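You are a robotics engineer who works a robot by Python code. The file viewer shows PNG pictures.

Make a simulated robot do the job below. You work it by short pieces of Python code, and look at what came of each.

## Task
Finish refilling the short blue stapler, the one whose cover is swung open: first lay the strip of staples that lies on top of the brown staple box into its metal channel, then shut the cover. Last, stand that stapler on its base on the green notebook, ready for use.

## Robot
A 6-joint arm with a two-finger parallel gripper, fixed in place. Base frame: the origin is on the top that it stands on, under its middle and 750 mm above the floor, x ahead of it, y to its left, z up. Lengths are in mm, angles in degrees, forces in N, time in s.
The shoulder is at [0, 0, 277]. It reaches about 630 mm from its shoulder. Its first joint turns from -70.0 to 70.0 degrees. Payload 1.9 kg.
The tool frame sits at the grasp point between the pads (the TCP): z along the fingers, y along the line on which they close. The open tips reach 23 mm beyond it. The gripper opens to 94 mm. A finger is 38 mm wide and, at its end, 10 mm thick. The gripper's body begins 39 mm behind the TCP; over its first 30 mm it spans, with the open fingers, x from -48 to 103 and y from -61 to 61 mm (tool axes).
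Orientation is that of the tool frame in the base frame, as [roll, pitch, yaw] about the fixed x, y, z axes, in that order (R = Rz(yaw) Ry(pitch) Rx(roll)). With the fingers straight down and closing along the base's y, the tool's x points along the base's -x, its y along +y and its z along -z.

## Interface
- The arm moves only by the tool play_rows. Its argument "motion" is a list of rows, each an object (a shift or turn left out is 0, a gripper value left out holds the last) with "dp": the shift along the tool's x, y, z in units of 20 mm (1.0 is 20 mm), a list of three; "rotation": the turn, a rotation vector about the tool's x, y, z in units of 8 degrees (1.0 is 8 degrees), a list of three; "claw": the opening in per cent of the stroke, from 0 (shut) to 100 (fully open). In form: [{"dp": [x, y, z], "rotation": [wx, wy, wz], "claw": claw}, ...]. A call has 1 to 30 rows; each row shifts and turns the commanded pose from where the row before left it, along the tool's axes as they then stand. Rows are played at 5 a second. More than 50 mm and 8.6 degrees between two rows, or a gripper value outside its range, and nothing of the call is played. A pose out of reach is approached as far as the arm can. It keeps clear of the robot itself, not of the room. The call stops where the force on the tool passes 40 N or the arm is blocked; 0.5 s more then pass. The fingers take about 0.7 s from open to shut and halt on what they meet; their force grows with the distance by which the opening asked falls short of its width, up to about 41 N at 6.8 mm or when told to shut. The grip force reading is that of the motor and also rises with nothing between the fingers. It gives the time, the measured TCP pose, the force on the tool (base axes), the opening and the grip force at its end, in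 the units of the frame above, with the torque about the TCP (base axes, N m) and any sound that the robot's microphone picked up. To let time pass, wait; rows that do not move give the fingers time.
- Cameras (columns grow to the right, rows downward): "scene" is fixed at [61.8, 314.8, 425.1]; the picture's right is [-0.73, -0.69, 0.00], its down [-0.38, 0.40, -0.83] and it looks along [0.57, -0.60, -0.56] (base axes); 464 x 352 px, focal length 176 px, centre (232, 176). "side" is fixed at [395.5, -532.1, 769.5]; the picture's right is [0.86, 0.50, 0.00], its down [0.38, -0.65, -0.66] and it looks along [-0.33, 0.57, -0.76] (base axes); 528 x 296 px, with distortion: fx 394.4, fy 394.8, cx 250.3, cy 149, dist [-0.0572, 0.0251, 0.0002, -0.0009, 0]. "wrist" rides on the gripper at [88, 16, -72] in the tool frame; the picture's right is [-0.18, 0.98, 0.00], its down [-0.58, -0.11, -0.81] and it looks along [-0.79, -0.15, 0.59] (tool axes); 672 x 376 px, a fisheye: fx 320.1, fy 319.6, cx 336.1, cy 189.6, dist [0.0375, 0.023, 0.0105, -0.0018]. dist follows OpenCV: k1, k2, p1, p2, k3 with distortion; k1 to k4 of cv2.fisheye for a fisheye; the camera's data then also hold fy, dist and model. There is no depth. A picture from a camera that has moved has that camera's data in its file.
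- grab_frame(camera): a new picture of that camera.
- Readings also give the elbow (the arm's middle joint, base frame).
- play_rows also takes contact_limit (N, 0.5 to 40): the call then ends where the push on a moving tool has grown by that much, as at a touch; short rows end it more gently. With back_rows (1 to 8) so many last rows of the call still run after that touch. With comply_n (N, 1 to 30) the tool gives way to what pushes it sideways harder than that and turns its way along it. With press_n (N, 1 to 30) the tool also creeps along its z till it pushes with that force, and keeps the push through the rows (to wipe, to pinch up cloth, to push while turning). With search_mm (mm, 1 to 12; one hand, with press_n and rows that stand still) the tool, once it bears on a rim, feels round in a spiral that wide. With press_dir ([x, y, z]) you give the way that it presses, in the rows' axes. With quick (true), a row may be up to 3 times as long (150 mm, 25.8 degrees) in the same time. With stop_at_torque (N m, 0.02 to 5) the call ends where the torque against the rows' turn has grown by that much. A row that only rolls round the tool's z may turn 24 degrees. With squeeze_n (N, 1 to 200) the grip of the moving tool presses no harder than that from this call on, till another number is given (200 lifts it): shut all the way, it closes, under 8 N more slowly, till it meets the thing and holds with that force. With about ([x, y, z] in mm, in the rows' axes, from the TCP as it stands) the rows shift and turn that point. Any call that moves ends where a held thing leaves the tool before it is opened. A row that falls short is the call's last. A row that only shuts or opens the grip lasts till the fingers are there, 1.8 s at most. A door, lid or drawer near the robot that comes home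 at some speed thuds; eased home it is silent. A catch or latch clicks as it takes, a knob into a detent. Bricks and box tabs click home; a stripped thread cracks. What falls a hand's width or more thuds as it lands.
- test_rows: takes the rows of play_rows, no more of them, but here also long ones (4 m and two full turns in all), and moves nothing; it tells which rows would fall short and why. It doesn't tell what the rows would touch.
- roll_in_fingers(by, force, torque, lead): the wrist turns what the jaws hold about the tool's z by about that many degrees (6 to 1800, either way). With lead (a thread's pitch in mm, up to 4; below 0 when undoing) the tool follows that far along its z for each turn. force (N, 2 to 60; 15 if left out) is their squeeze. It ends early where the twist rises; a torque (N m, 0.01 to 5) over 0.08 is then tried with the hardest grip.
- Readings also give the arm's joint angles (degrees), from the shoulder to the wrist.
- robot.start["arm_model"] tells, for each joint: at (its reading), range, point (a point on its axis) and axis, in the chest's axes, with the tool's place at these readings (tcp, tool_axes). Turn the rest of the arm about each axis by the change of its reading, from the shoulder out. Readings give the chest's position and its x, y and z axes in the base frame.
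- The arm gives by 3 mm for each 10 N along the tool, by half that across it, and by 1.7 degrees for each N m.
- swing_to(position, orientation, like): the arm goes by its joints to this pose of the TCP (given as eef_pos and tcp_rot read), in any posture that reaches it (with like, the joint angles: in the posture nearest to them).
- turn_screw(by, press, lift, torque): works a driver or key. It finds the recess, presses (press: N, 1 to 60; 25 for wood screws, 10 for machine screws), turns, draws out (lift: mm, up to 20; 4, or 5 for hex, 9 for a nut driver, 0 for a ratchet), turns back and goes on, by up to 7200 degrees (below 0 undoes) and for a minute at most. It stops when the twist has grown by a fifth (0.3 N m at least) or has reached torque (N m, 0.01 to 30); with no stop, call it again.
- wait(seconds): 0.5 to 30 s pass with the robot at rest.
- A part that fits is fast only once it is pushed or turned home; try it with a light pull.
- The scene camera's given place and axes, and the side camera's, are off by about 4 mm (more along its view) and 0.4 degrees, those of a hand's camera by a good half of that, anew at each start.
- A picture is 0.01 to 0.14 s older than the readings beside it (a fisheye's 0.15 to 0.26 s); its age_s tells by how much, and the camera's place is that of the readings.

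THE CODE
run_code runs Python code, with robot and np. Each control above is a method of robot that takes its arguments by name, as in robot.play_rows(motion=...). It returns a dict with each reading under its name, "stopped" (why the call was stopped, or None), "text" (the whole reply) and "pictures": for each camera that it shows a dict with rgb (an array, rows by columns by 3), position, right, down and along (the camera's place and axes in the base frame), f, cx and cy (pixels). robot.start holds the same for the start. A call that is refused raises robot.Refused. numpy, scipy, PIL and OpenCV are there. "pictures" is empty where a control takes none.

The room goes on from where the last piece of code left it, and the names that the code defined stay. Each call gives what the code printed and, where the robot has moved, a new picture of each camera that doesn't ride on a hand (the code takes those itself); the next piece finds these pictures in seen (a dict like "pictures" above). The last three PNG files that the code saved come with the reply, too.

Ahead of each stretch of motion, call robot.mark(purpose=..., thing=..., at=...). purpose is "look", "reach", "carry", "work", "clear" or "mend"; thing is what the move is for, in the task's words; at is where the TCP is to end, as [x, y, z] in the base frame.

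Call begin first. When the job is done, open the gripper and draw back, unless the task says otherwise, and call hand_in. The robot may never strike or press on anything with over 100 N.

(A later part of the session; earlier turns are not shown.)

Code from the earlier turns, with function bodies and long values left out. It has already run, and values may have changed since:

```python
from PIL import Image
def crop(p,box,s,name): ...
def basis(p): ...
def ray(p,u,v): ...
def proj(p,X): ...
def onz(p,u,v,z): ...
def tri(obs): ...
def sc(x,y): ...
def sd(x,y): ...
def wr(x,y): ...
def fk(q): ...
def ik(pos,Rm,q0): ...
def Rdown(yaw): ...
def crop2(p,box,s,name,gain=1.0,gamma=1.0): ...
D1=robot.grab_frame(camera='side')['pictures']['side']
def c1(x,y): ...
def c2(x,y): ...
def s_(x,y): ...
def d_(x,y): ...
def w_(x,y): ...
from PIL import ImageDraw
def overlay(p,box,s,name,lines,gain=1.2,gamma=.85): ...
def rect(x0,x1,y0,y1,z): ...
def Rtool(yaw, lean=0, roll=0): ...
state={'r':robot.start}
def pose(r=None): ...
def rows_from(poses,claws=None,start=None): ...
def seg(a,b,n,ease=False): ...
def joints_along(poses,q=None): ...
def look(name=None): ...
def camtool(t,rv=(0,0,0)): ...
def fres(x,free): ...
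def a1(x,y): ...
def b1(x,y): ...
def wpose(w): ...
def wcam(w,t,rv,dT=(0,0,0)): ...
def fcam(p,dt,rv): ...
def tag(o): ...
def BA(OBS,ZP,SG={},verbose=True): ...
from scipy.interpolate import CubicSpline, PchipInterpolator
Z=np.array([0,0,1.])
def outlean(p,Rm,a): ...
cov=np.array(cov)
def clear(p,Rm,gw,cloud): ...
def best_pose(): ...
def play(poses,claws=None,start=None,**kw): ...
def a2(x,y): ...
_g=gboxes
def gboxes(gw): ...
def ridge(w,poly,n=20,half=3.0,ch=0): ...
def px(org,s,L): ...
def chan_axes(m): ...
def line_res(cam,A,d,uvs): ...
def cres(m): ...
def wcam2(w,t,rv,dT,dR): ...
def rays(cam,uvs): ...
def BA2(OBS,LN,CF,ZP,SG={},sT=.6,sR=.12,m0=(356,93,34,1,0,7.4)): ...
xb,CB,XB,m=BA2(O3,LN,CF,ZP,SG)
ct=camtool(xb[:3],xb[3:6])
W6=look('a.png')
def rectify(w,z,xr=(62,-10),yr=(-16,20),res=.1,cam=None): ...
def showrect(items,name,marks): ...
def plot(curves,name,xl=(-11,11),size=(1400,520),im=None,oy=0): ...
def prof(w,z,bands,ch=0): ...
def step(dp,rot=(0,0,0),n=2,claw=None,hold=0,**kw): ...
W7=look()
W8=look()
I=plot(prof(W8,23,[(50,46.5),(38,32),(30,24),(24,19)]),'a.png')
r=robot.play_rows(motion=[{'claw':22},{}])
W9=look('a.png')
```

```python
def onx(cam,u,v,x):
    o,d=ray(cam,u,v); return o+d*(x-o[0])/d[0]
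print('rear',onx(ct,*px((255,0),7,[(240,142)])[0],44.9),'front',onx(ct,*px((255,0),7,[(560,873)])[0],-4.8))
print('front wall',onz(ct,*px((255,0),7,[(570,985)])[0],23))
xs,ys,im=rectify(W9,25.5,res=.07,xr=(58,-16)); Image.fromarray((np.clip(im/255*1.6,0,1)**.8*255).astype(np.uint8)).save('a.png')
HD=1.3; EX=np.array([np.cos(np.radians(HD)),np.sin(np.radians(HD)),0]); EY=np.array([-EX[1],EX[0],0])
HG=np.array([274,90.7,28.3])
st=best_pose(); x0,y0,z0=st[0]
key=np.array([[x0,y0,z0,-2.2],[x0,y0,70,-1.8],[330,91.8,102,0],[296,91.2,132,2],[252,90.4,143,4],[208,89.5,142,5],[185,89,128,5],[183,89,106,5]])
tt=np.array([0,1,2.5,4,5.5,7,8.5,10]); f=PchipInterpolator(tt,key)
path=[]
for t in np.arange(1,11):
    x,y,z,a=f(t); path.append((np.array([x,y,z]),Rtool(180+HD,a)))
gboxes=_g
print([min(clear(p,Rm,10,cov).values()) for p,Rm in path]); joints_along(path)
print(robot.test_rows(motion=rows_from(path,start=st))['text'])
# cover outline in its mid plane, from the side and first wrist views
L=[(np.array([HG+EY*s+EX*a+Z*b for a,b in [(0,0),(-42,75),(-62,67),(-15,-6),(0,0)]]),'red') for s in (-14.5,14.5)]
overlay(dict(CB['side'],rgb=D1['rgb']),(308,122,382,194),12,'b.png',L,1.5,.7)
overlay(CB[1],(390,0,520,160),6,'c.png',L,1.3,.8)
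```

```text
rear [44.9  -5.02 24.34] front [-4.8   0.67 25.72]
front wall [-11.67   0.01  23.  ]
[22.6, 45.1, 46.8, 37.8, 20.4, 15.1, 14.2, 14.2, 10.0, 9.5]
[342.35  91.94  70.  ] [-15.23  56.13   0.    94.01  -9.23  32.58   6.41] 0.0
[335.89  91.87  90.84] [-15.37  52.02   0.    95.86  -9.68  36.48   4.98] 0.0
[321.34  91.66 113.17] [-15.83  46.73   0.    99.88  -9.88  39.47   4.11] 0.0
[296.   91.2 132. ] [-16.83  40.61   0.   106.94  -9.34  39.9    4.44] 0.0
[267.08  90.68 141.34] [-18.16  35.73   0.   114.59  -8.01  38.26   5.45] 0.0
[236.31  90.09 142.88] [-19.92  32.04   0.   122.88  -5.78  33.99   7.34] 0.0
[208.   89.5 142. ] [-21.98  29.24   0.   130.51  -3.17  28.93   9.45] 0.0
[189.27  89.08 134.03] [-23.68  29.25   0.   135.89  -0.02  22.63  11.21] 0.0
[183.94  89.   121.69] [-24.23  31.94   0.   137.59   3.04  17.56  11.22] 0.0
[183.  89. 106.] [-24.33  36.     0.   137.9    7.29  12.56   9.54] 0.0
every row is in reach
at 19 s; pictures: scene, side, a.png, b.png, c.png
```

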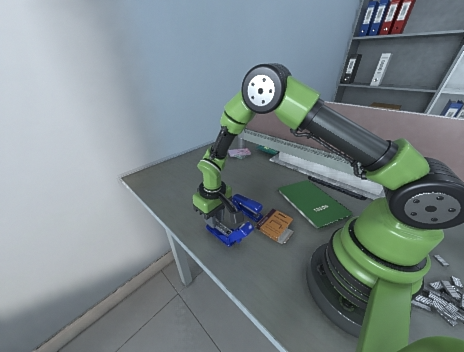

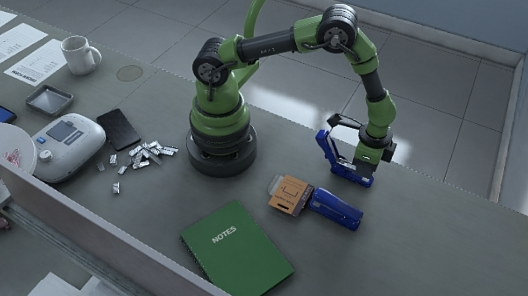

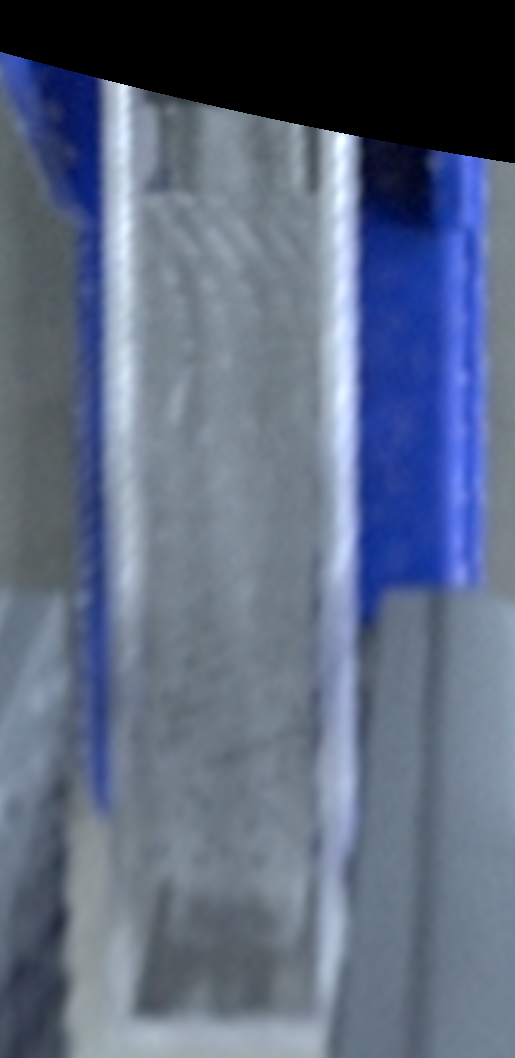

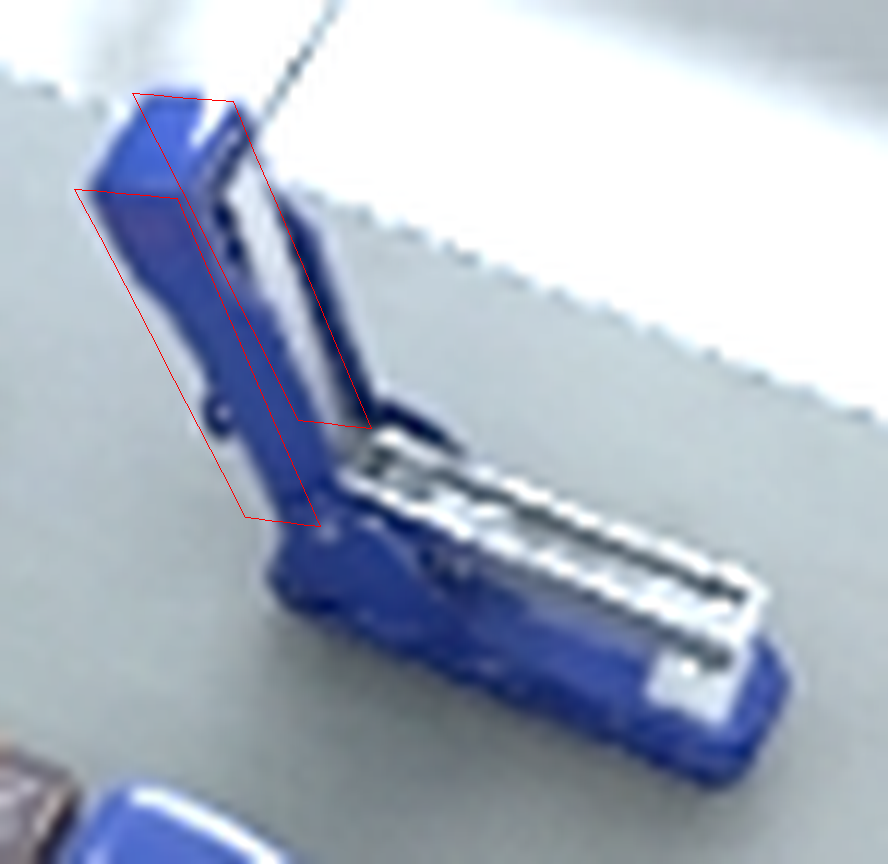

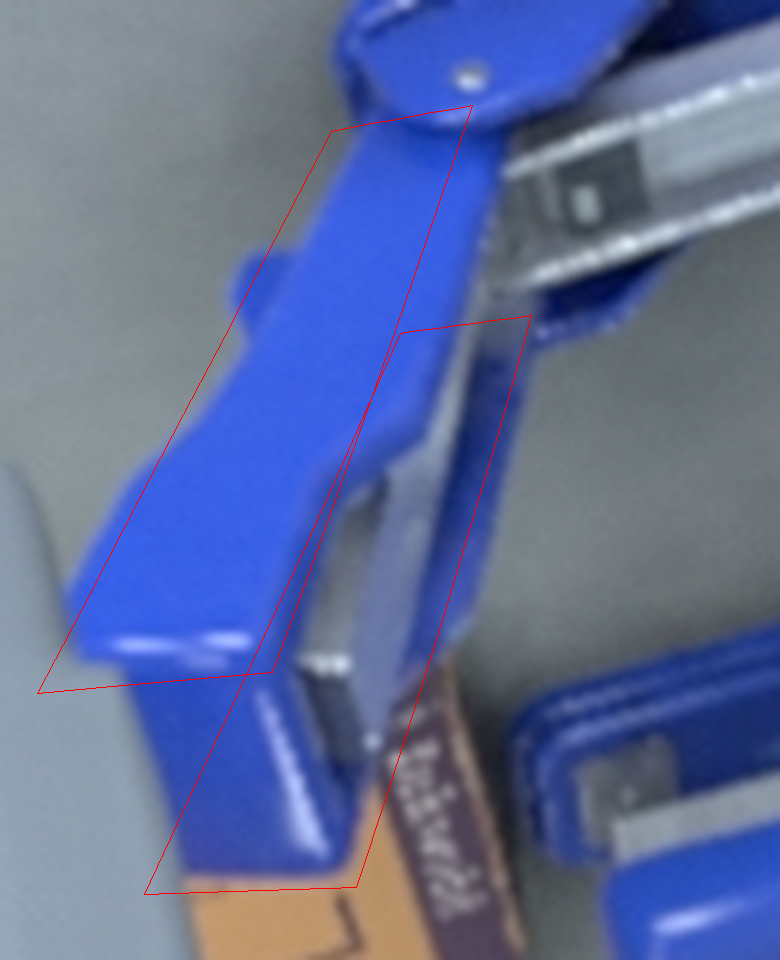

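```python
robot.mark(purpose='reach',thing='cover of the short blue stapler',at=[183,89,106])
r=play(path,[None,None,15,8,3,3,3,3,3,3],start=st)
W10=look('a.png'); print(wpose(W10)[0], fk(r['joint angles'])[0])
def both(b1=(190,170,330,290),b2=(265,80,395,210)):
    s_i=robot.grab_frame(camera='scene')['pictures']['scene']; d_i=robot.grab_frame(camera='side')['pictures']['side']
    crop2(s_i,b1,7,'b.png',1.3,.8); crop2(d_i,b2,7,'c.png',1.4,.75); return s_i,d_i
S2,D2=both()
```

```text
clock: 21.6
eef_pos: [182.7, 88.7, 106.6]
tcp_rot: [-180.0, -4.9, -178.7]
force: [-0.5, 0.3, -0.4]
torque: [0.01, 0.02, -0.02]
gripper_width: 2.0
grip_force: 0.1
joint angles: [-24.2, 35.8, 0.0, 138.0, 7.0, 12.6, 9.8]
elbow: [155.4, 70.9, 473.5]
joints allow a turn about the tool's z of: [160.0, -180.0]
chest position: [-0.4, -0.3, 276.1]
chest axes: [[1.0, 0.0, 0.0], [0.0, 1.0, 0.0], [0.0, 0.0, 1.0]]
[182.89  89.3  106.36] [183.11  88.4  106.65]
at 22 s; pictures: scene, side, a.png, b.png, c.png
```

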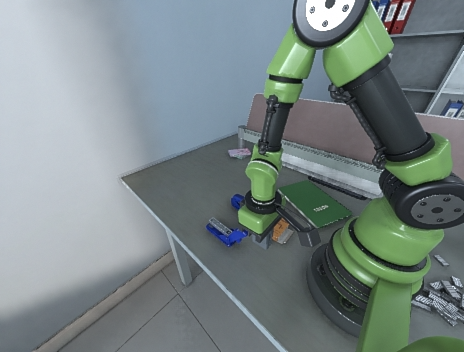

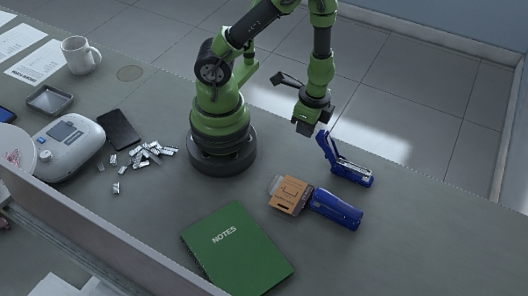

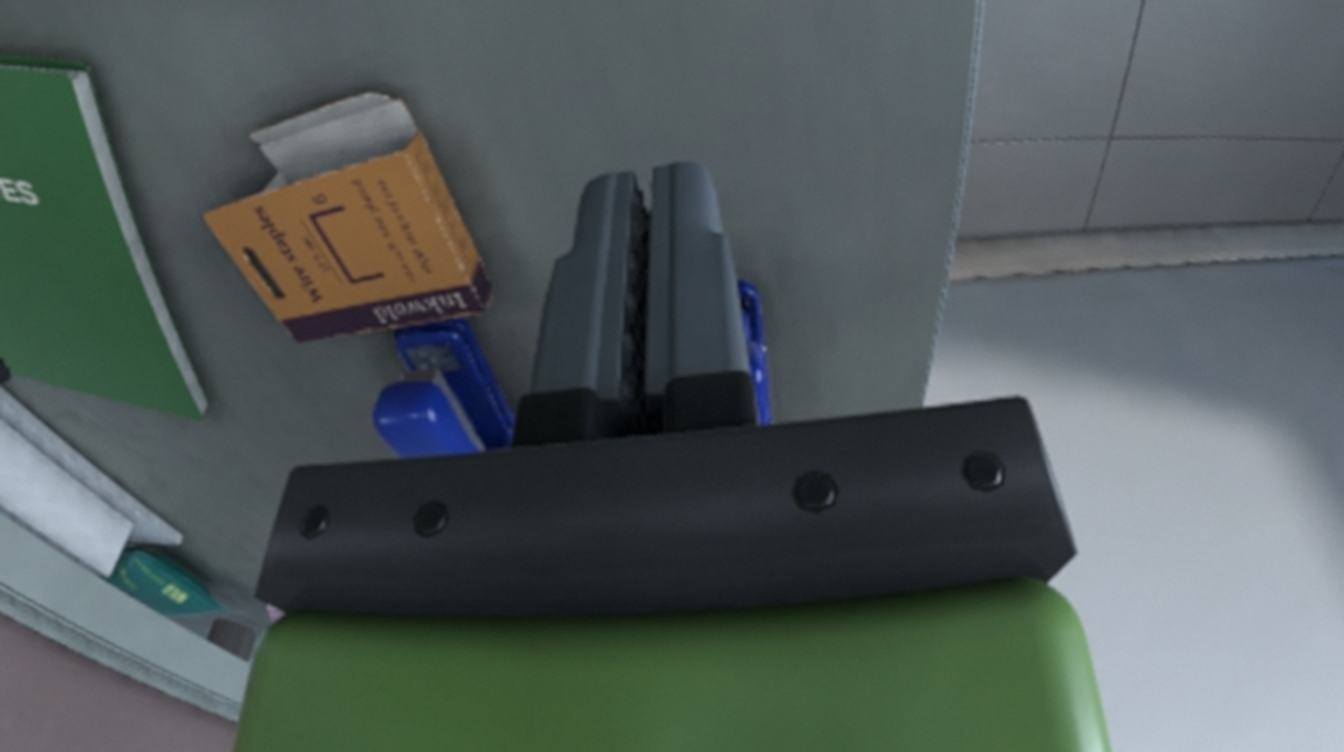

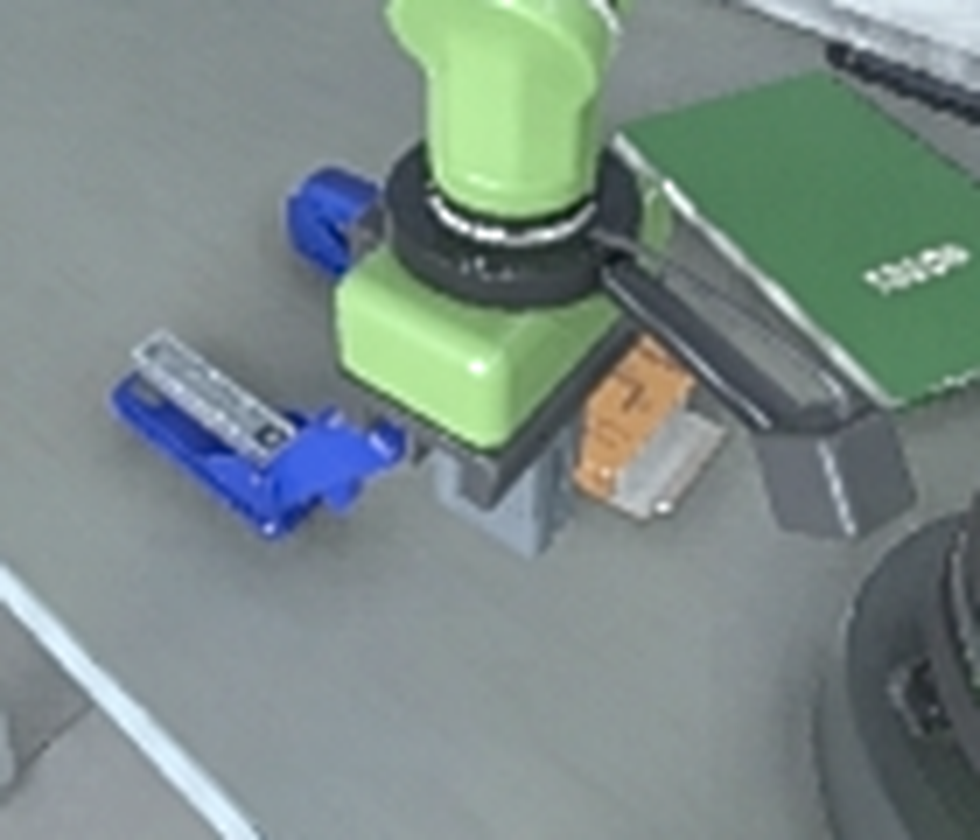

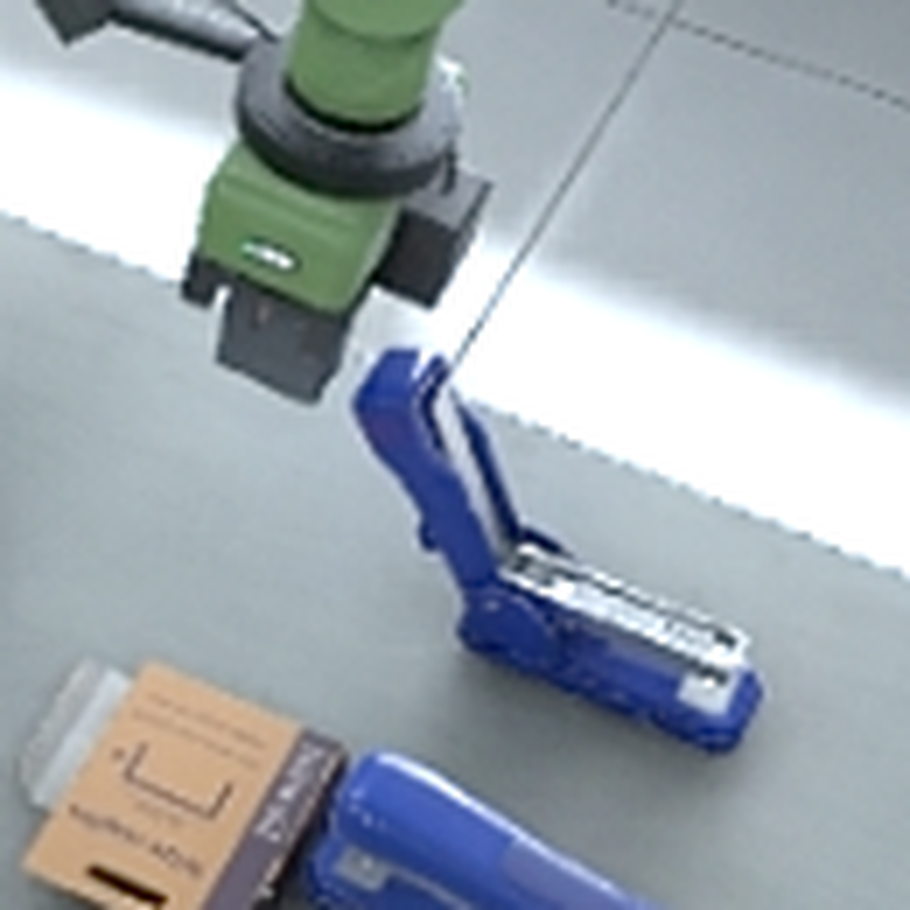

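```python
def arcpose(ang,rad,lean):
    Rm=Rtool(180+HD,lean); E=HG+EX*rad*np.cos(np.radians(ang))+Z*rad*np.sin(np.radians(ang))
    return E-Rm@np.array([-19,0,23.]),Rm
robot.mark(purpose='work',thing='cover of the short blue stapler',at=[338,92,80])
path=[arcpose(a,rr,l) for a,rr,l in [(139,86,5),(134,82,5),(129,79.5,4.8),(123,78,4.5),(117,78,4.2),(111,78,4)]]
print([p for p,_ in path])
r=play(path)
S2,D2=both()
```

```text
[array([192.19,  88.84, 109.29]), array([200.13,  89.02, 111.85]), array([206.98,  89.18, 114.59]), array([214.4 ,  89.35, 118.14]), array([221.34,  89.5 , 122.13]), array([228.71,  89.67, 125.39])]
clock: 23.2
eef_pos: [230.1, 87.8, 125.8]
tcp_rot: [-180.0, -4.3, -178.8]
force: [-0.6, 0.9, 0.1]
torque: [-0.02, 0.0, 0.03]
gripper_width: 2.0
grip_force: 0.0
joint angles: [-20.2, 34.9, 0.0, 125.7, -3.5, 27.3, 8.7]
elbow: [157.5, 60.0, 473.5]
joints allow a turn about the tool's z of: [160.0, -180.0]
chest position: [-0.4, -0.3, 276.1]
chest axes: [[1.0, 0.0, 0.0], [0.0, 1.0, 0.0], [0.0, 0.0, 1.0]]
at 23 s; pictures: scene, side, b.png, c.png
```

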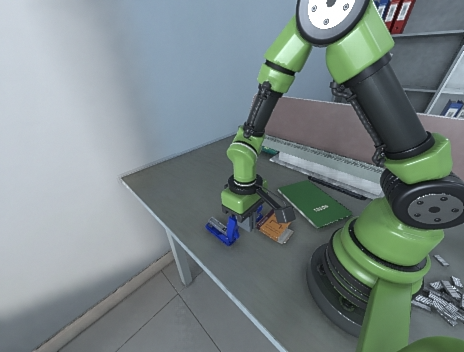

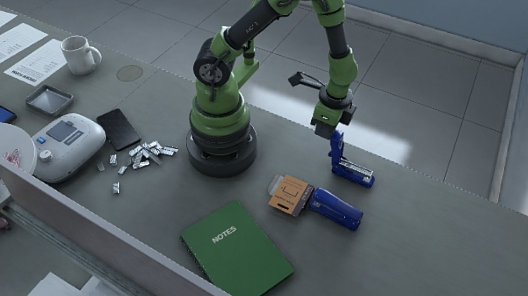

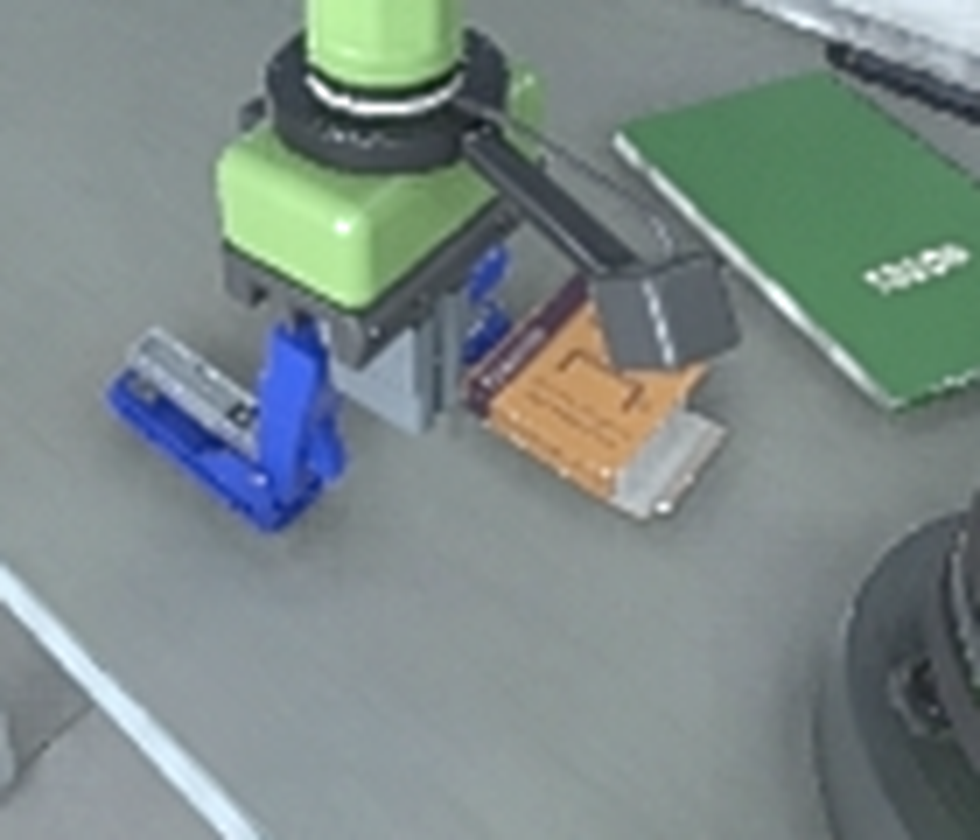

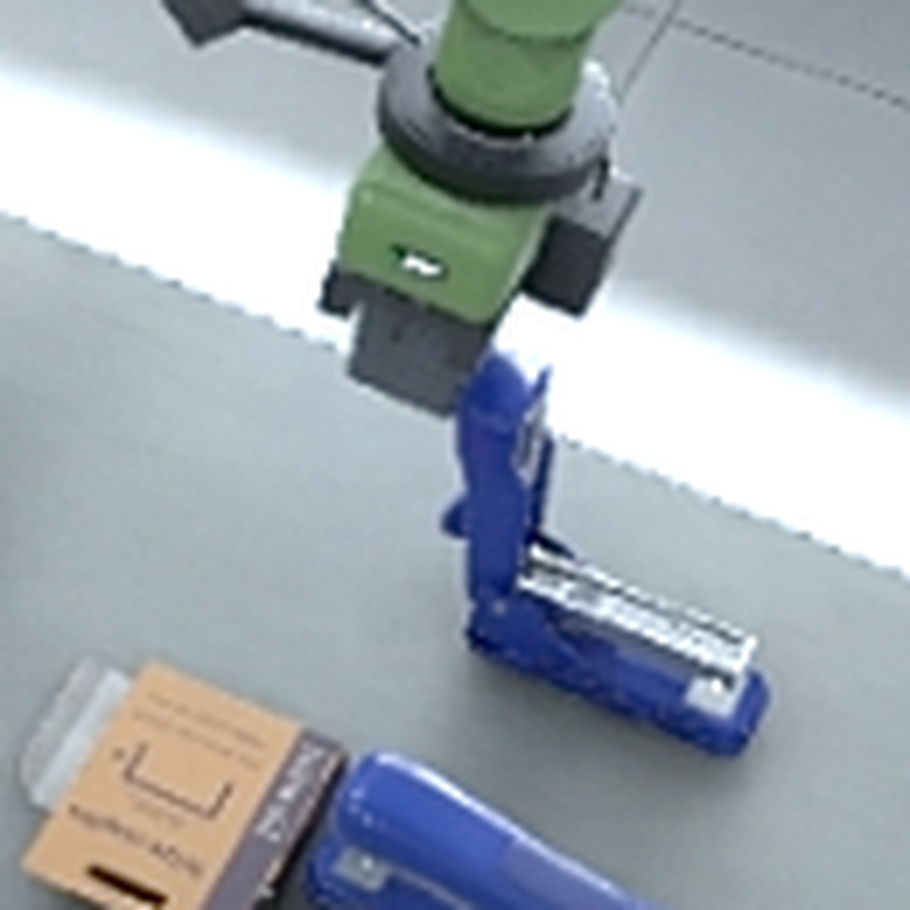

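```python
HG=HG+EX*2.2
path=[arcpose(a,rr,l) for a,rr,l in [(106,78,3.8),(99,78,3.5),(92,78,3.2),(85,78,2.9),(78,78,2.6),(71,78,2.3),(64,78,2)]]
r=play(path)
S3,D3=both()
W11=look('a.png')
```

```text
clock: 25.2
eef_pos: [292.5, 92.6, 121.4]
tcp_rot: [179.9, -1.9, -178.7]
force: [-0.2, 0.2, -0.1]
torque: [-0.02, -0.01, 0.0]
gripper_width: 2.0
grip_force: 0.1
joint angles: [-17.1, 41.8, 0.0, 108.6, -8.0, 36.3, 5.4]
elbow: [180.9, 57.5, 454.8]
joints allow a turn about the tool's z of: [160.0, -180.0]
chest position: [-0.4, -0.3, 276.1]
chest axes: [[1.0, 0.0, 0.0], [0.0, 1.0, 0.0], [0.0, 0.0, 1.0]]
at 25 s; pictures: scene, side, b.png, c.png, a.png
```

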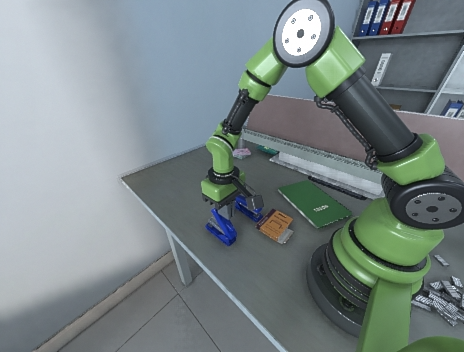

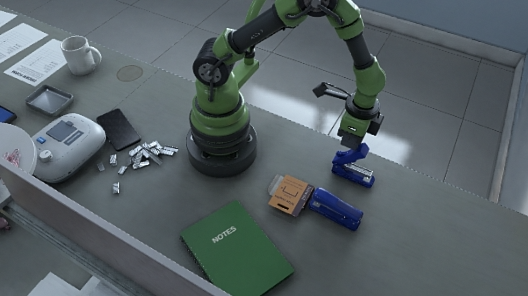

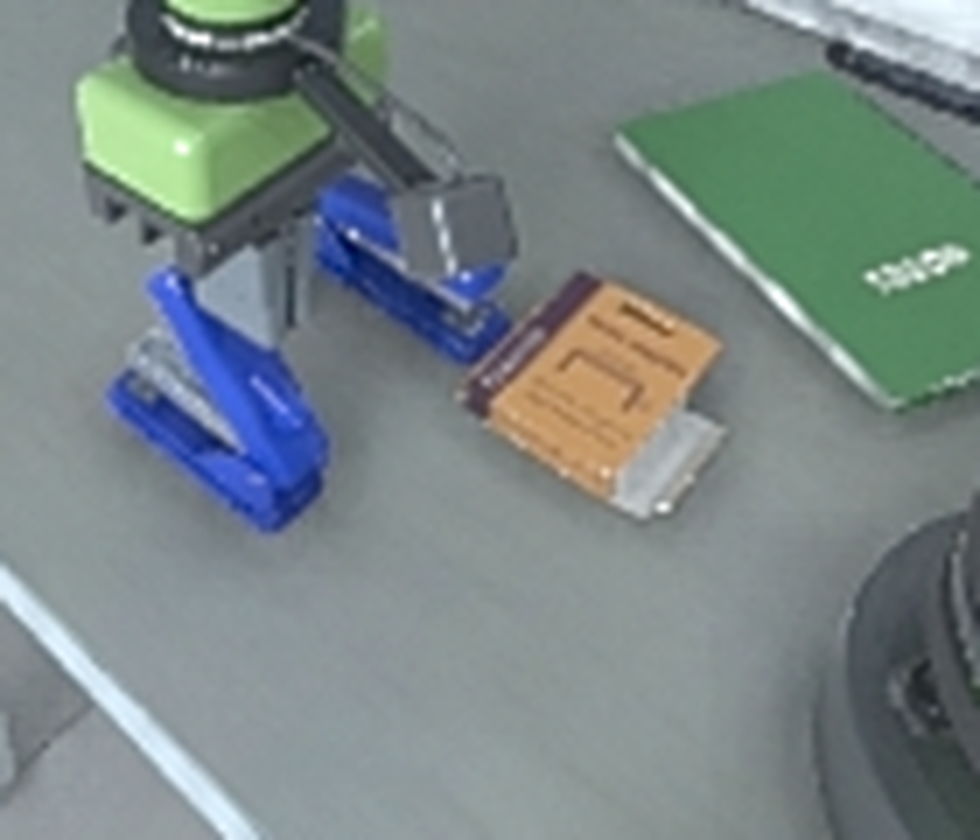

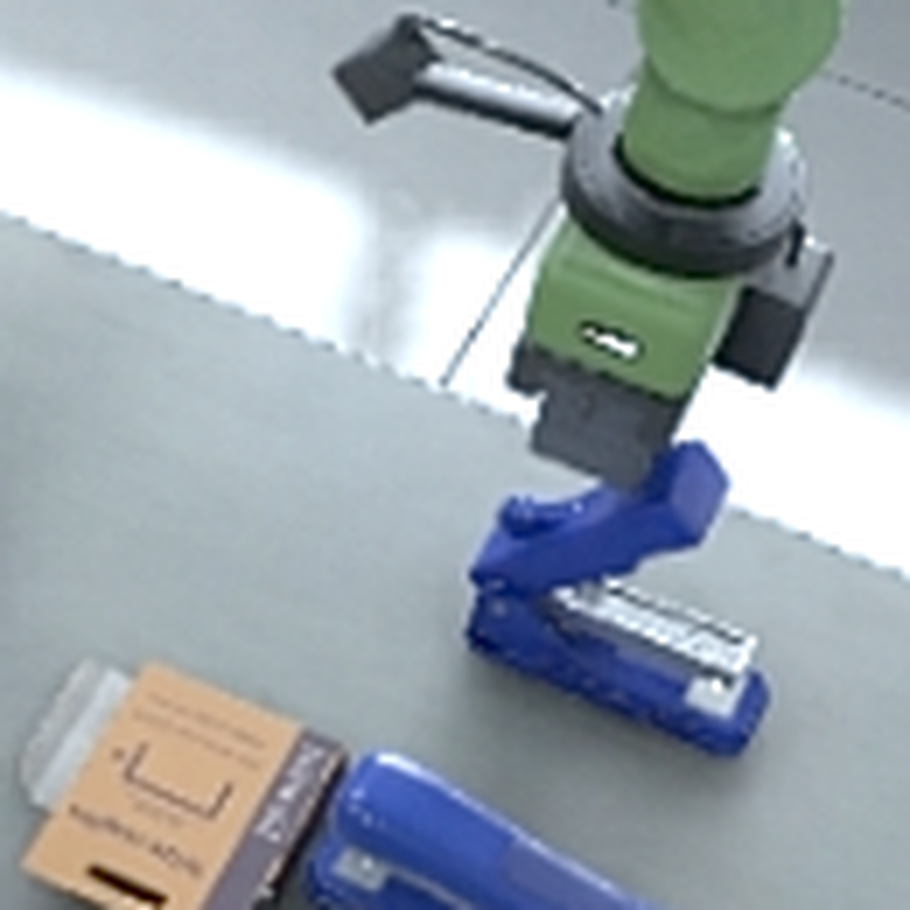

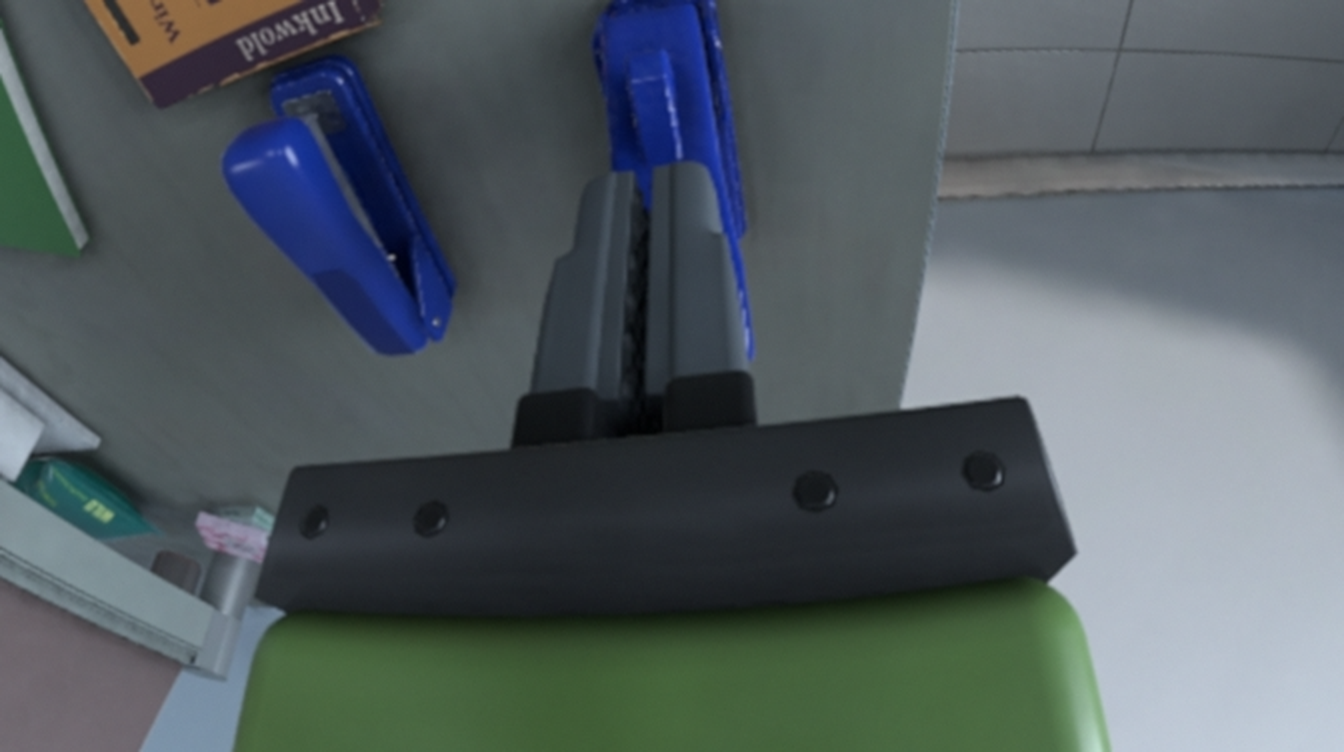

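```python
path=[arcpose(a,rr,l) for a,rr,l in [(58,78.5,1.7),(51,79,1.4),(44,80,1),(37,81,.6),(31,82,.3),(27,82.5,0),(24,83,0),(22,83,0),(20,83,0),(18.5,82.5,0),(17,82,0)]]
print([p for p,_ in path])
r=play(path,contact_limit=6)
S4,D4=both()
W12=look('a.png'); print(wpose(W12)[0], fk(r['joint angles'])[0])
```

```text
[array([299.48,  91.28, 118.43]), array([307.48,  91.46, 113.15]), array([315.14,  91.63, 107.2 ]), array([322.12,  91.79, 100.24]), array([327.59,  91.92,  93.63]), array([330.69,  91.99,  88.75]), array([333.01,  92.04,  85.06]), array([334.14,  92.06,  82.39]), array([335.18,  92.09,  79.69]), array([335.42,  92.09,  77.48]), array([335.6 ,  92.1 ,  75.27])]
clock: 28.7
eef_pos: [335.4, 90.9, 77.8]
tcp_rot: [-179.8, 0.1, -178.7]
force: [0.6, 0.4, 1.9]
torque: [-0.02, -0.08, 0.0]
gripper_width: 2.0
grip_force: 0.0
joint angles: [-15.3, 54.7, 0.0, 94.7, -9.6, 35.4, 5.4]
elbow: [217.3, 58.9, 405.3]
joints allow a turn about the tool's z of: [160.0, -170.0]
chest position: [-0.4, -0.3, 276.1]
chest axes: [[1.0, 0.0, 0.0], [0.0, 1.0, 0.0], [0.0, 0.0, 1.0]]
heard: click
[335.16  92.51  76.87] [336.36  91.23  77.11]
at 29 s; pictures: scene, side, b.png, c.png, a.png
```

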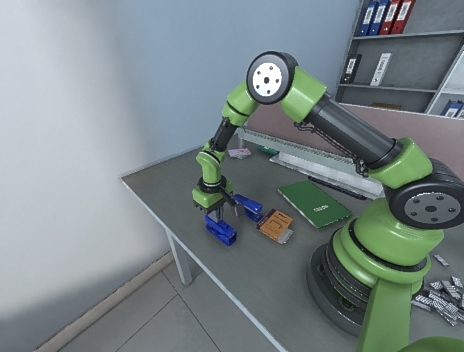

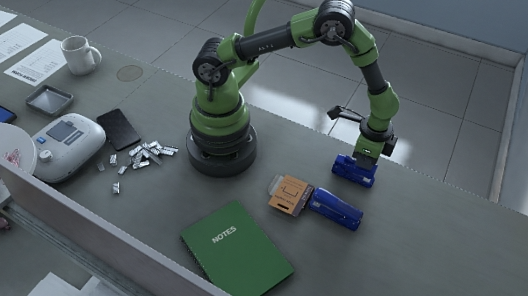

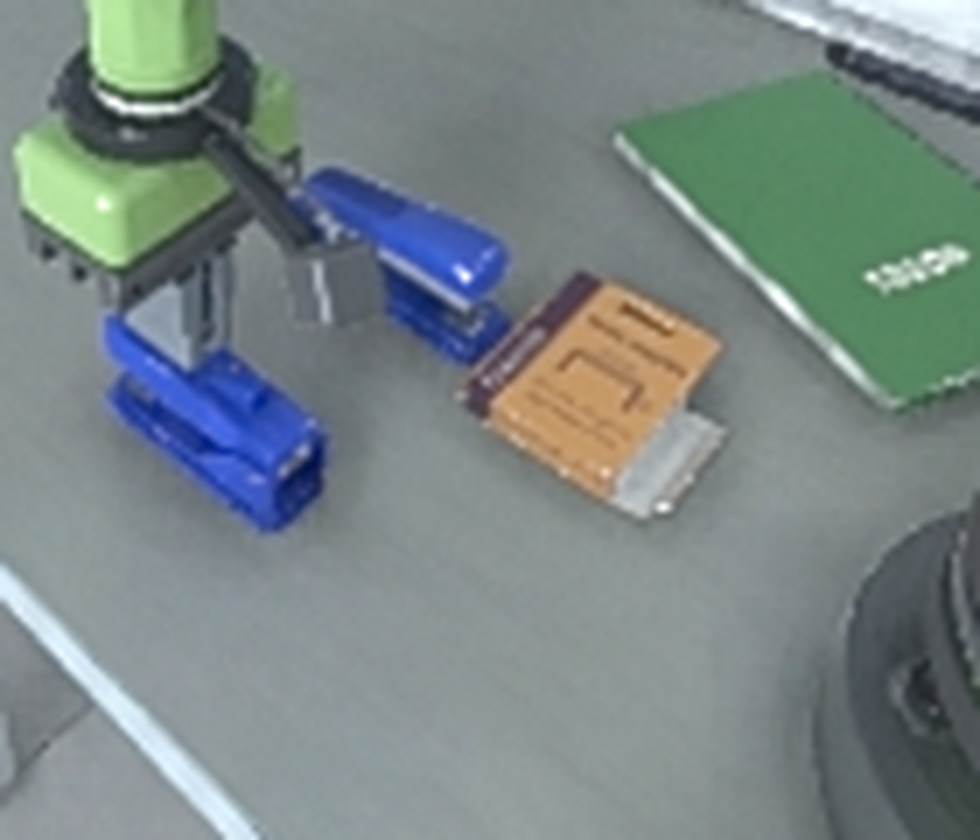

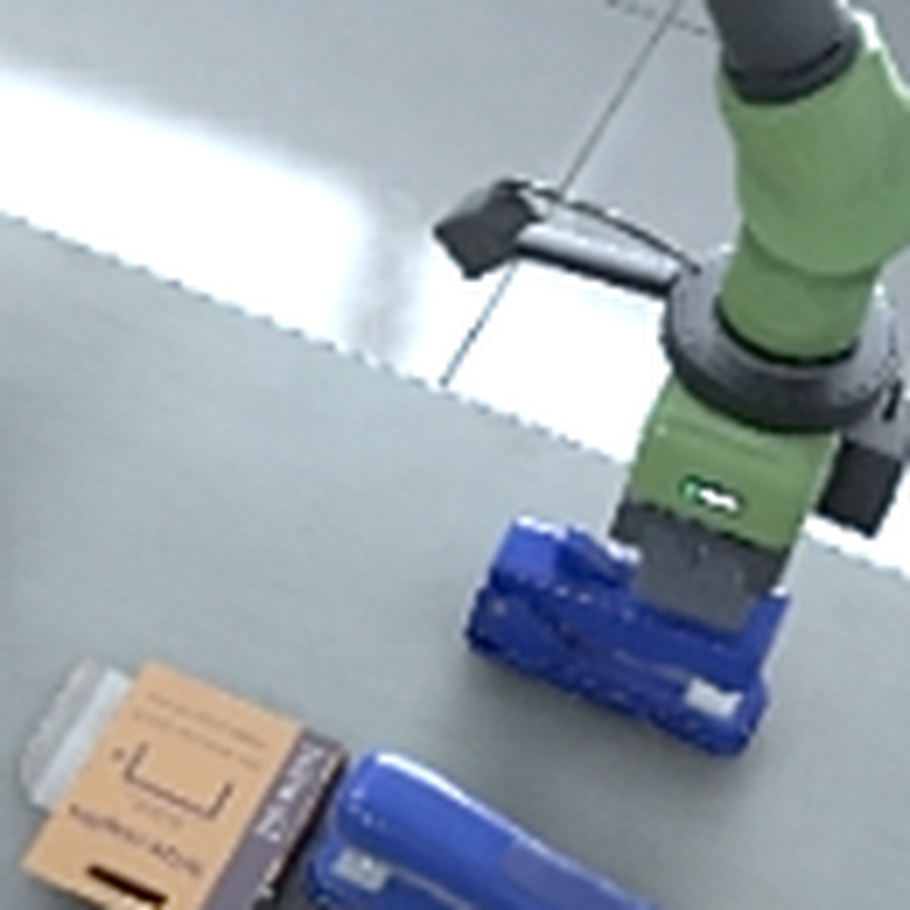

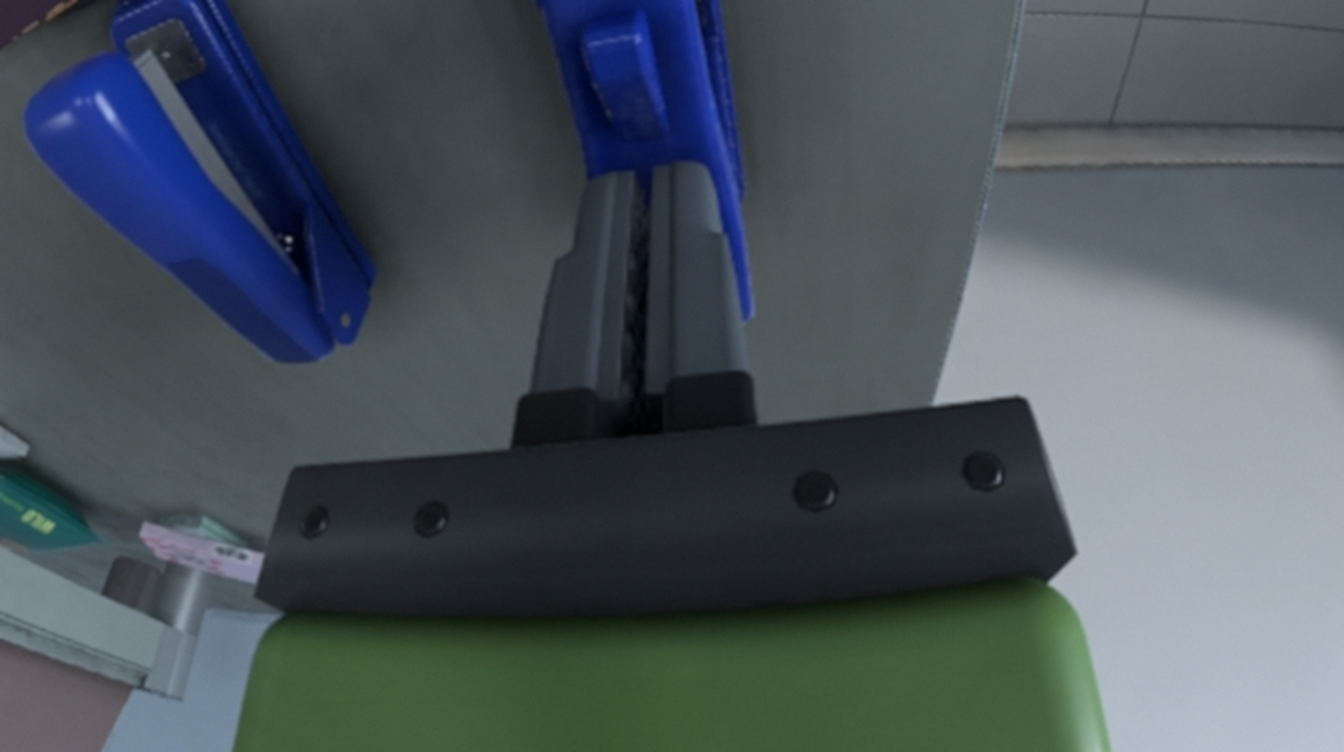

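```python
print('base edges',[onz(CB[5],*a,9) for a in px((335,0),10,[(250,700),(803,700),(165,300),(785,300)])])
print('partition',[onz(CB['scene'],*a,0) for a in [(241,148),(270,160),(366,197)]])
robot.mark(purpose='reach',thing='short blue stapler',at=[306,91.5,27])
Rg=Rtool(180+HD)
G=HG+EX*30; G[2]=27
path=[(np.array([335.4,91.6,86]),Rg),(np.array([326,91.6,93]),Rg),(np.array([313,91.5,94]),Rg),(np.array([G[0],G[1],90]),Rg)]
r=play(path,[None,30,55,60])
S5,D5=both()
W13=look('a.png'); print(wpose(W13)[0], fk(r['joint angles'])[0])
```

```text
base edges [array([343.44,  76.68,   9.  ]), array([347.94, 111.24,   9.  ]), array([315.47,  75.29,   9.  ]), array([319.94, 110.61,   9.  ])]
partition [array([ 660.18, -398.97,    0.  ]), array([ 458.69, -389.72,    0.  ]), array([  40.45, -387.96,    0.  ])]
clock: 30.0
eef_pos: [306.8, 91.9, 89.7]
tcp_rot: [-179.9, 0.4, -178.3]
force: [0.4, -0.5, -0.2]
torque: [0.01, -0.01, 0.0]
gripper_width: 56.1
grip_force: 0.1
joint angles: [-16.6, 48.8, 0.0, 105.7, -7.6, 29.1, 7.8]
elbow: [199.0, 57.7, 429.4]
joints allow a turn about the tool's z of: [160.0, -180.0]
chest position: [-0.4, -0.3, 276.1]
chest axes: [[1.0, 0.0, 0.0], [0.0, 1.0, 0.0], [0.0, 0.0, 1.0]]
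[306.15  93.15  89.35] [306.78  91.21  89.1 ]
at 30 s; pictures: scene, side, b.png, c.png, a.png
```

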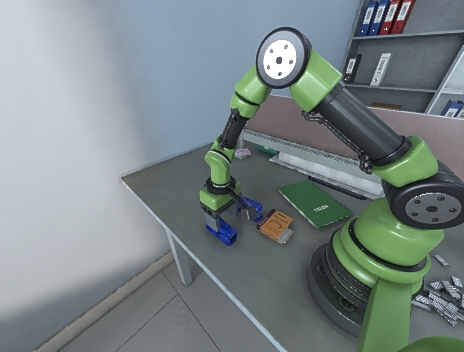

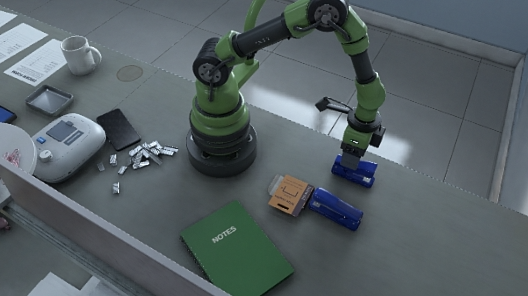

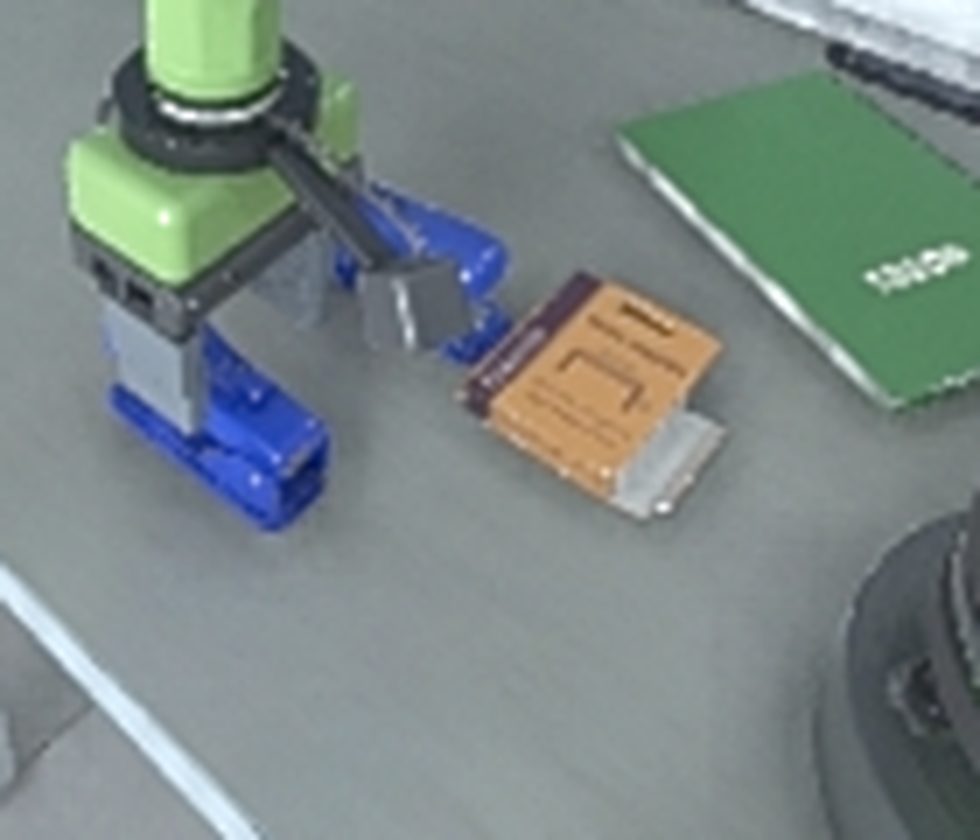

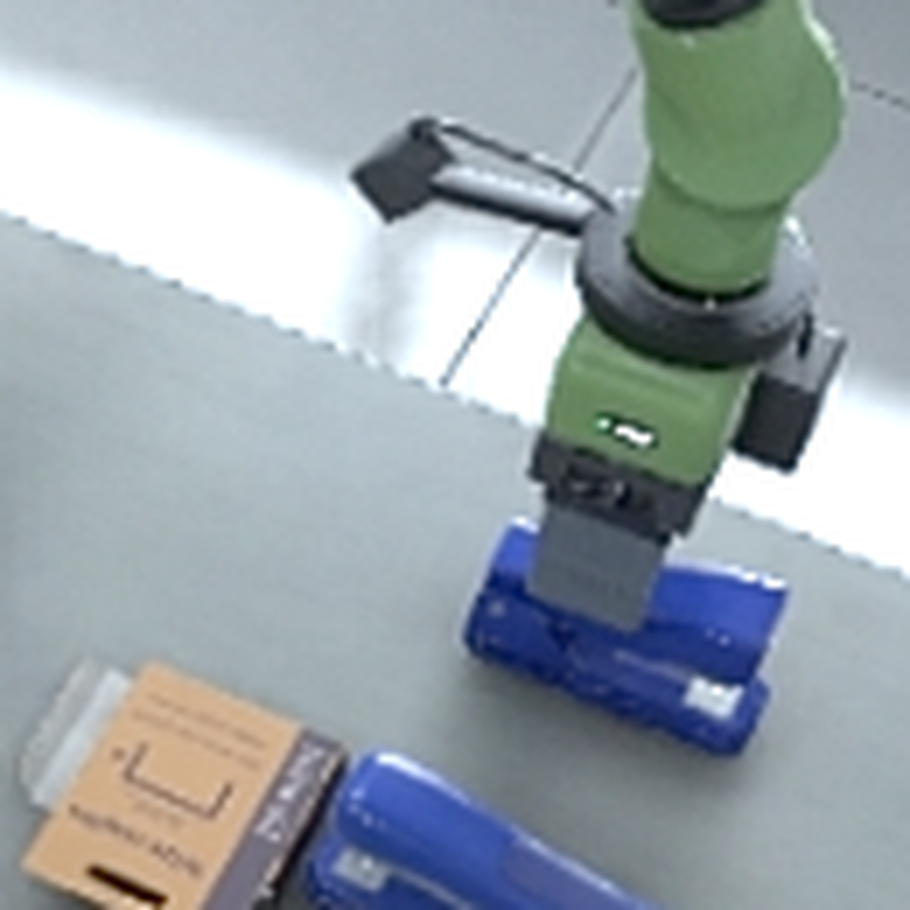

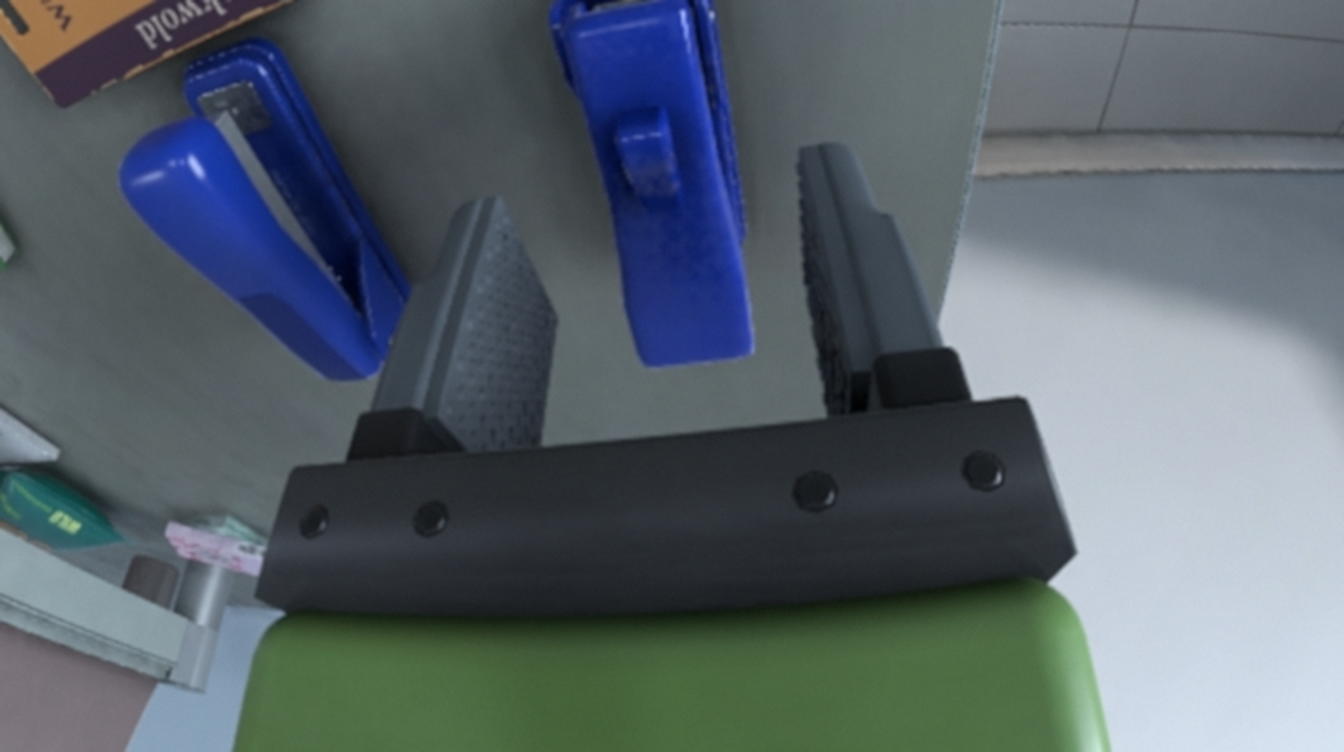

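```python
c13=wcam(W13,xb[:3],xb[3:6])
sdc=dict(CB['side'],rgb=D5['rgb'])
print('nose +y',tri([(c13,752/2-.5,352/2-.5),(sdc,265+787/7-.5,80+580/7-.5)]))
print('nose -y',tri([(c13,643/2-.5,364/2-.5),(sdc,265+765/7-.5,80+650/7-.5)]))
for nm,uvs,z in [('nose',[(643,362),(753,350)],57),('rear top',[(568,20),(692,8)],43),('knob',[(615,118),(668,108)],52)]:
    q=[onz(c13,u/2-.5,v/2-.5,z) for u,v in uvs]; print(nm,q,np.mean(q,0))
xs,ys,im=rectify(W13,89.3-48,res=.15,xr=(50,-70),yr=(-35,35)); I=Image.fromarray((np.clip(im/255*1.4,0,1)**.8*255).astype(np.uint8)); dr=ImageDraw.Draw(I)
for y in (-14,0,14): dr.line([((y+35)/.15,0),((y+35)/.15,I.height)],fill='red')
I.save('a.png')
# notebook corners
c10=wcam(W10,xb[:3],xb[3:6])
NB=[onz(c10,75/2,68/2,10),onz(c10,200/2,416/2,10),onz(sdc,180.5,233.5,10),onz(CB['scene'],180+858/5-.5,110+518/5-.5,10),onz(CB['scene'],180+640/5-.5,110+352/5-.5,10)]
print(NB)
```

```text
nose +y (array([361.23, 110.33,  55.65]), [1.8, 1.8])
nose -y (array([363.95,  79.29,  54.37]), [2.2, 2.2])
nose [array([357.04,  79.11,  57.  ]), array([356.46, 109.39,  57.  ])] [356.75  94.25  57.  ]
rear top [array([265.79,  81.25,  43.  ]), array([267.51, 105.08,  43.  ])] [266.65  93.17  43.  ]
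knob [array([284.52,  87.17,  52.  ]), array([284.01,  97.86,  52.  ])] [284.27  92.51  52.  ]
[array([ 115.62, -107.04,   10.  ]), array([ 298.59, -194.09,   10.  ]), array([  57.27, -248.81,   10.  ]), array([  58.68, -245.73,   10.  ]), array([ 241.28, -332.32,   10.  ])]
at 30 s; pictures: a.png
```

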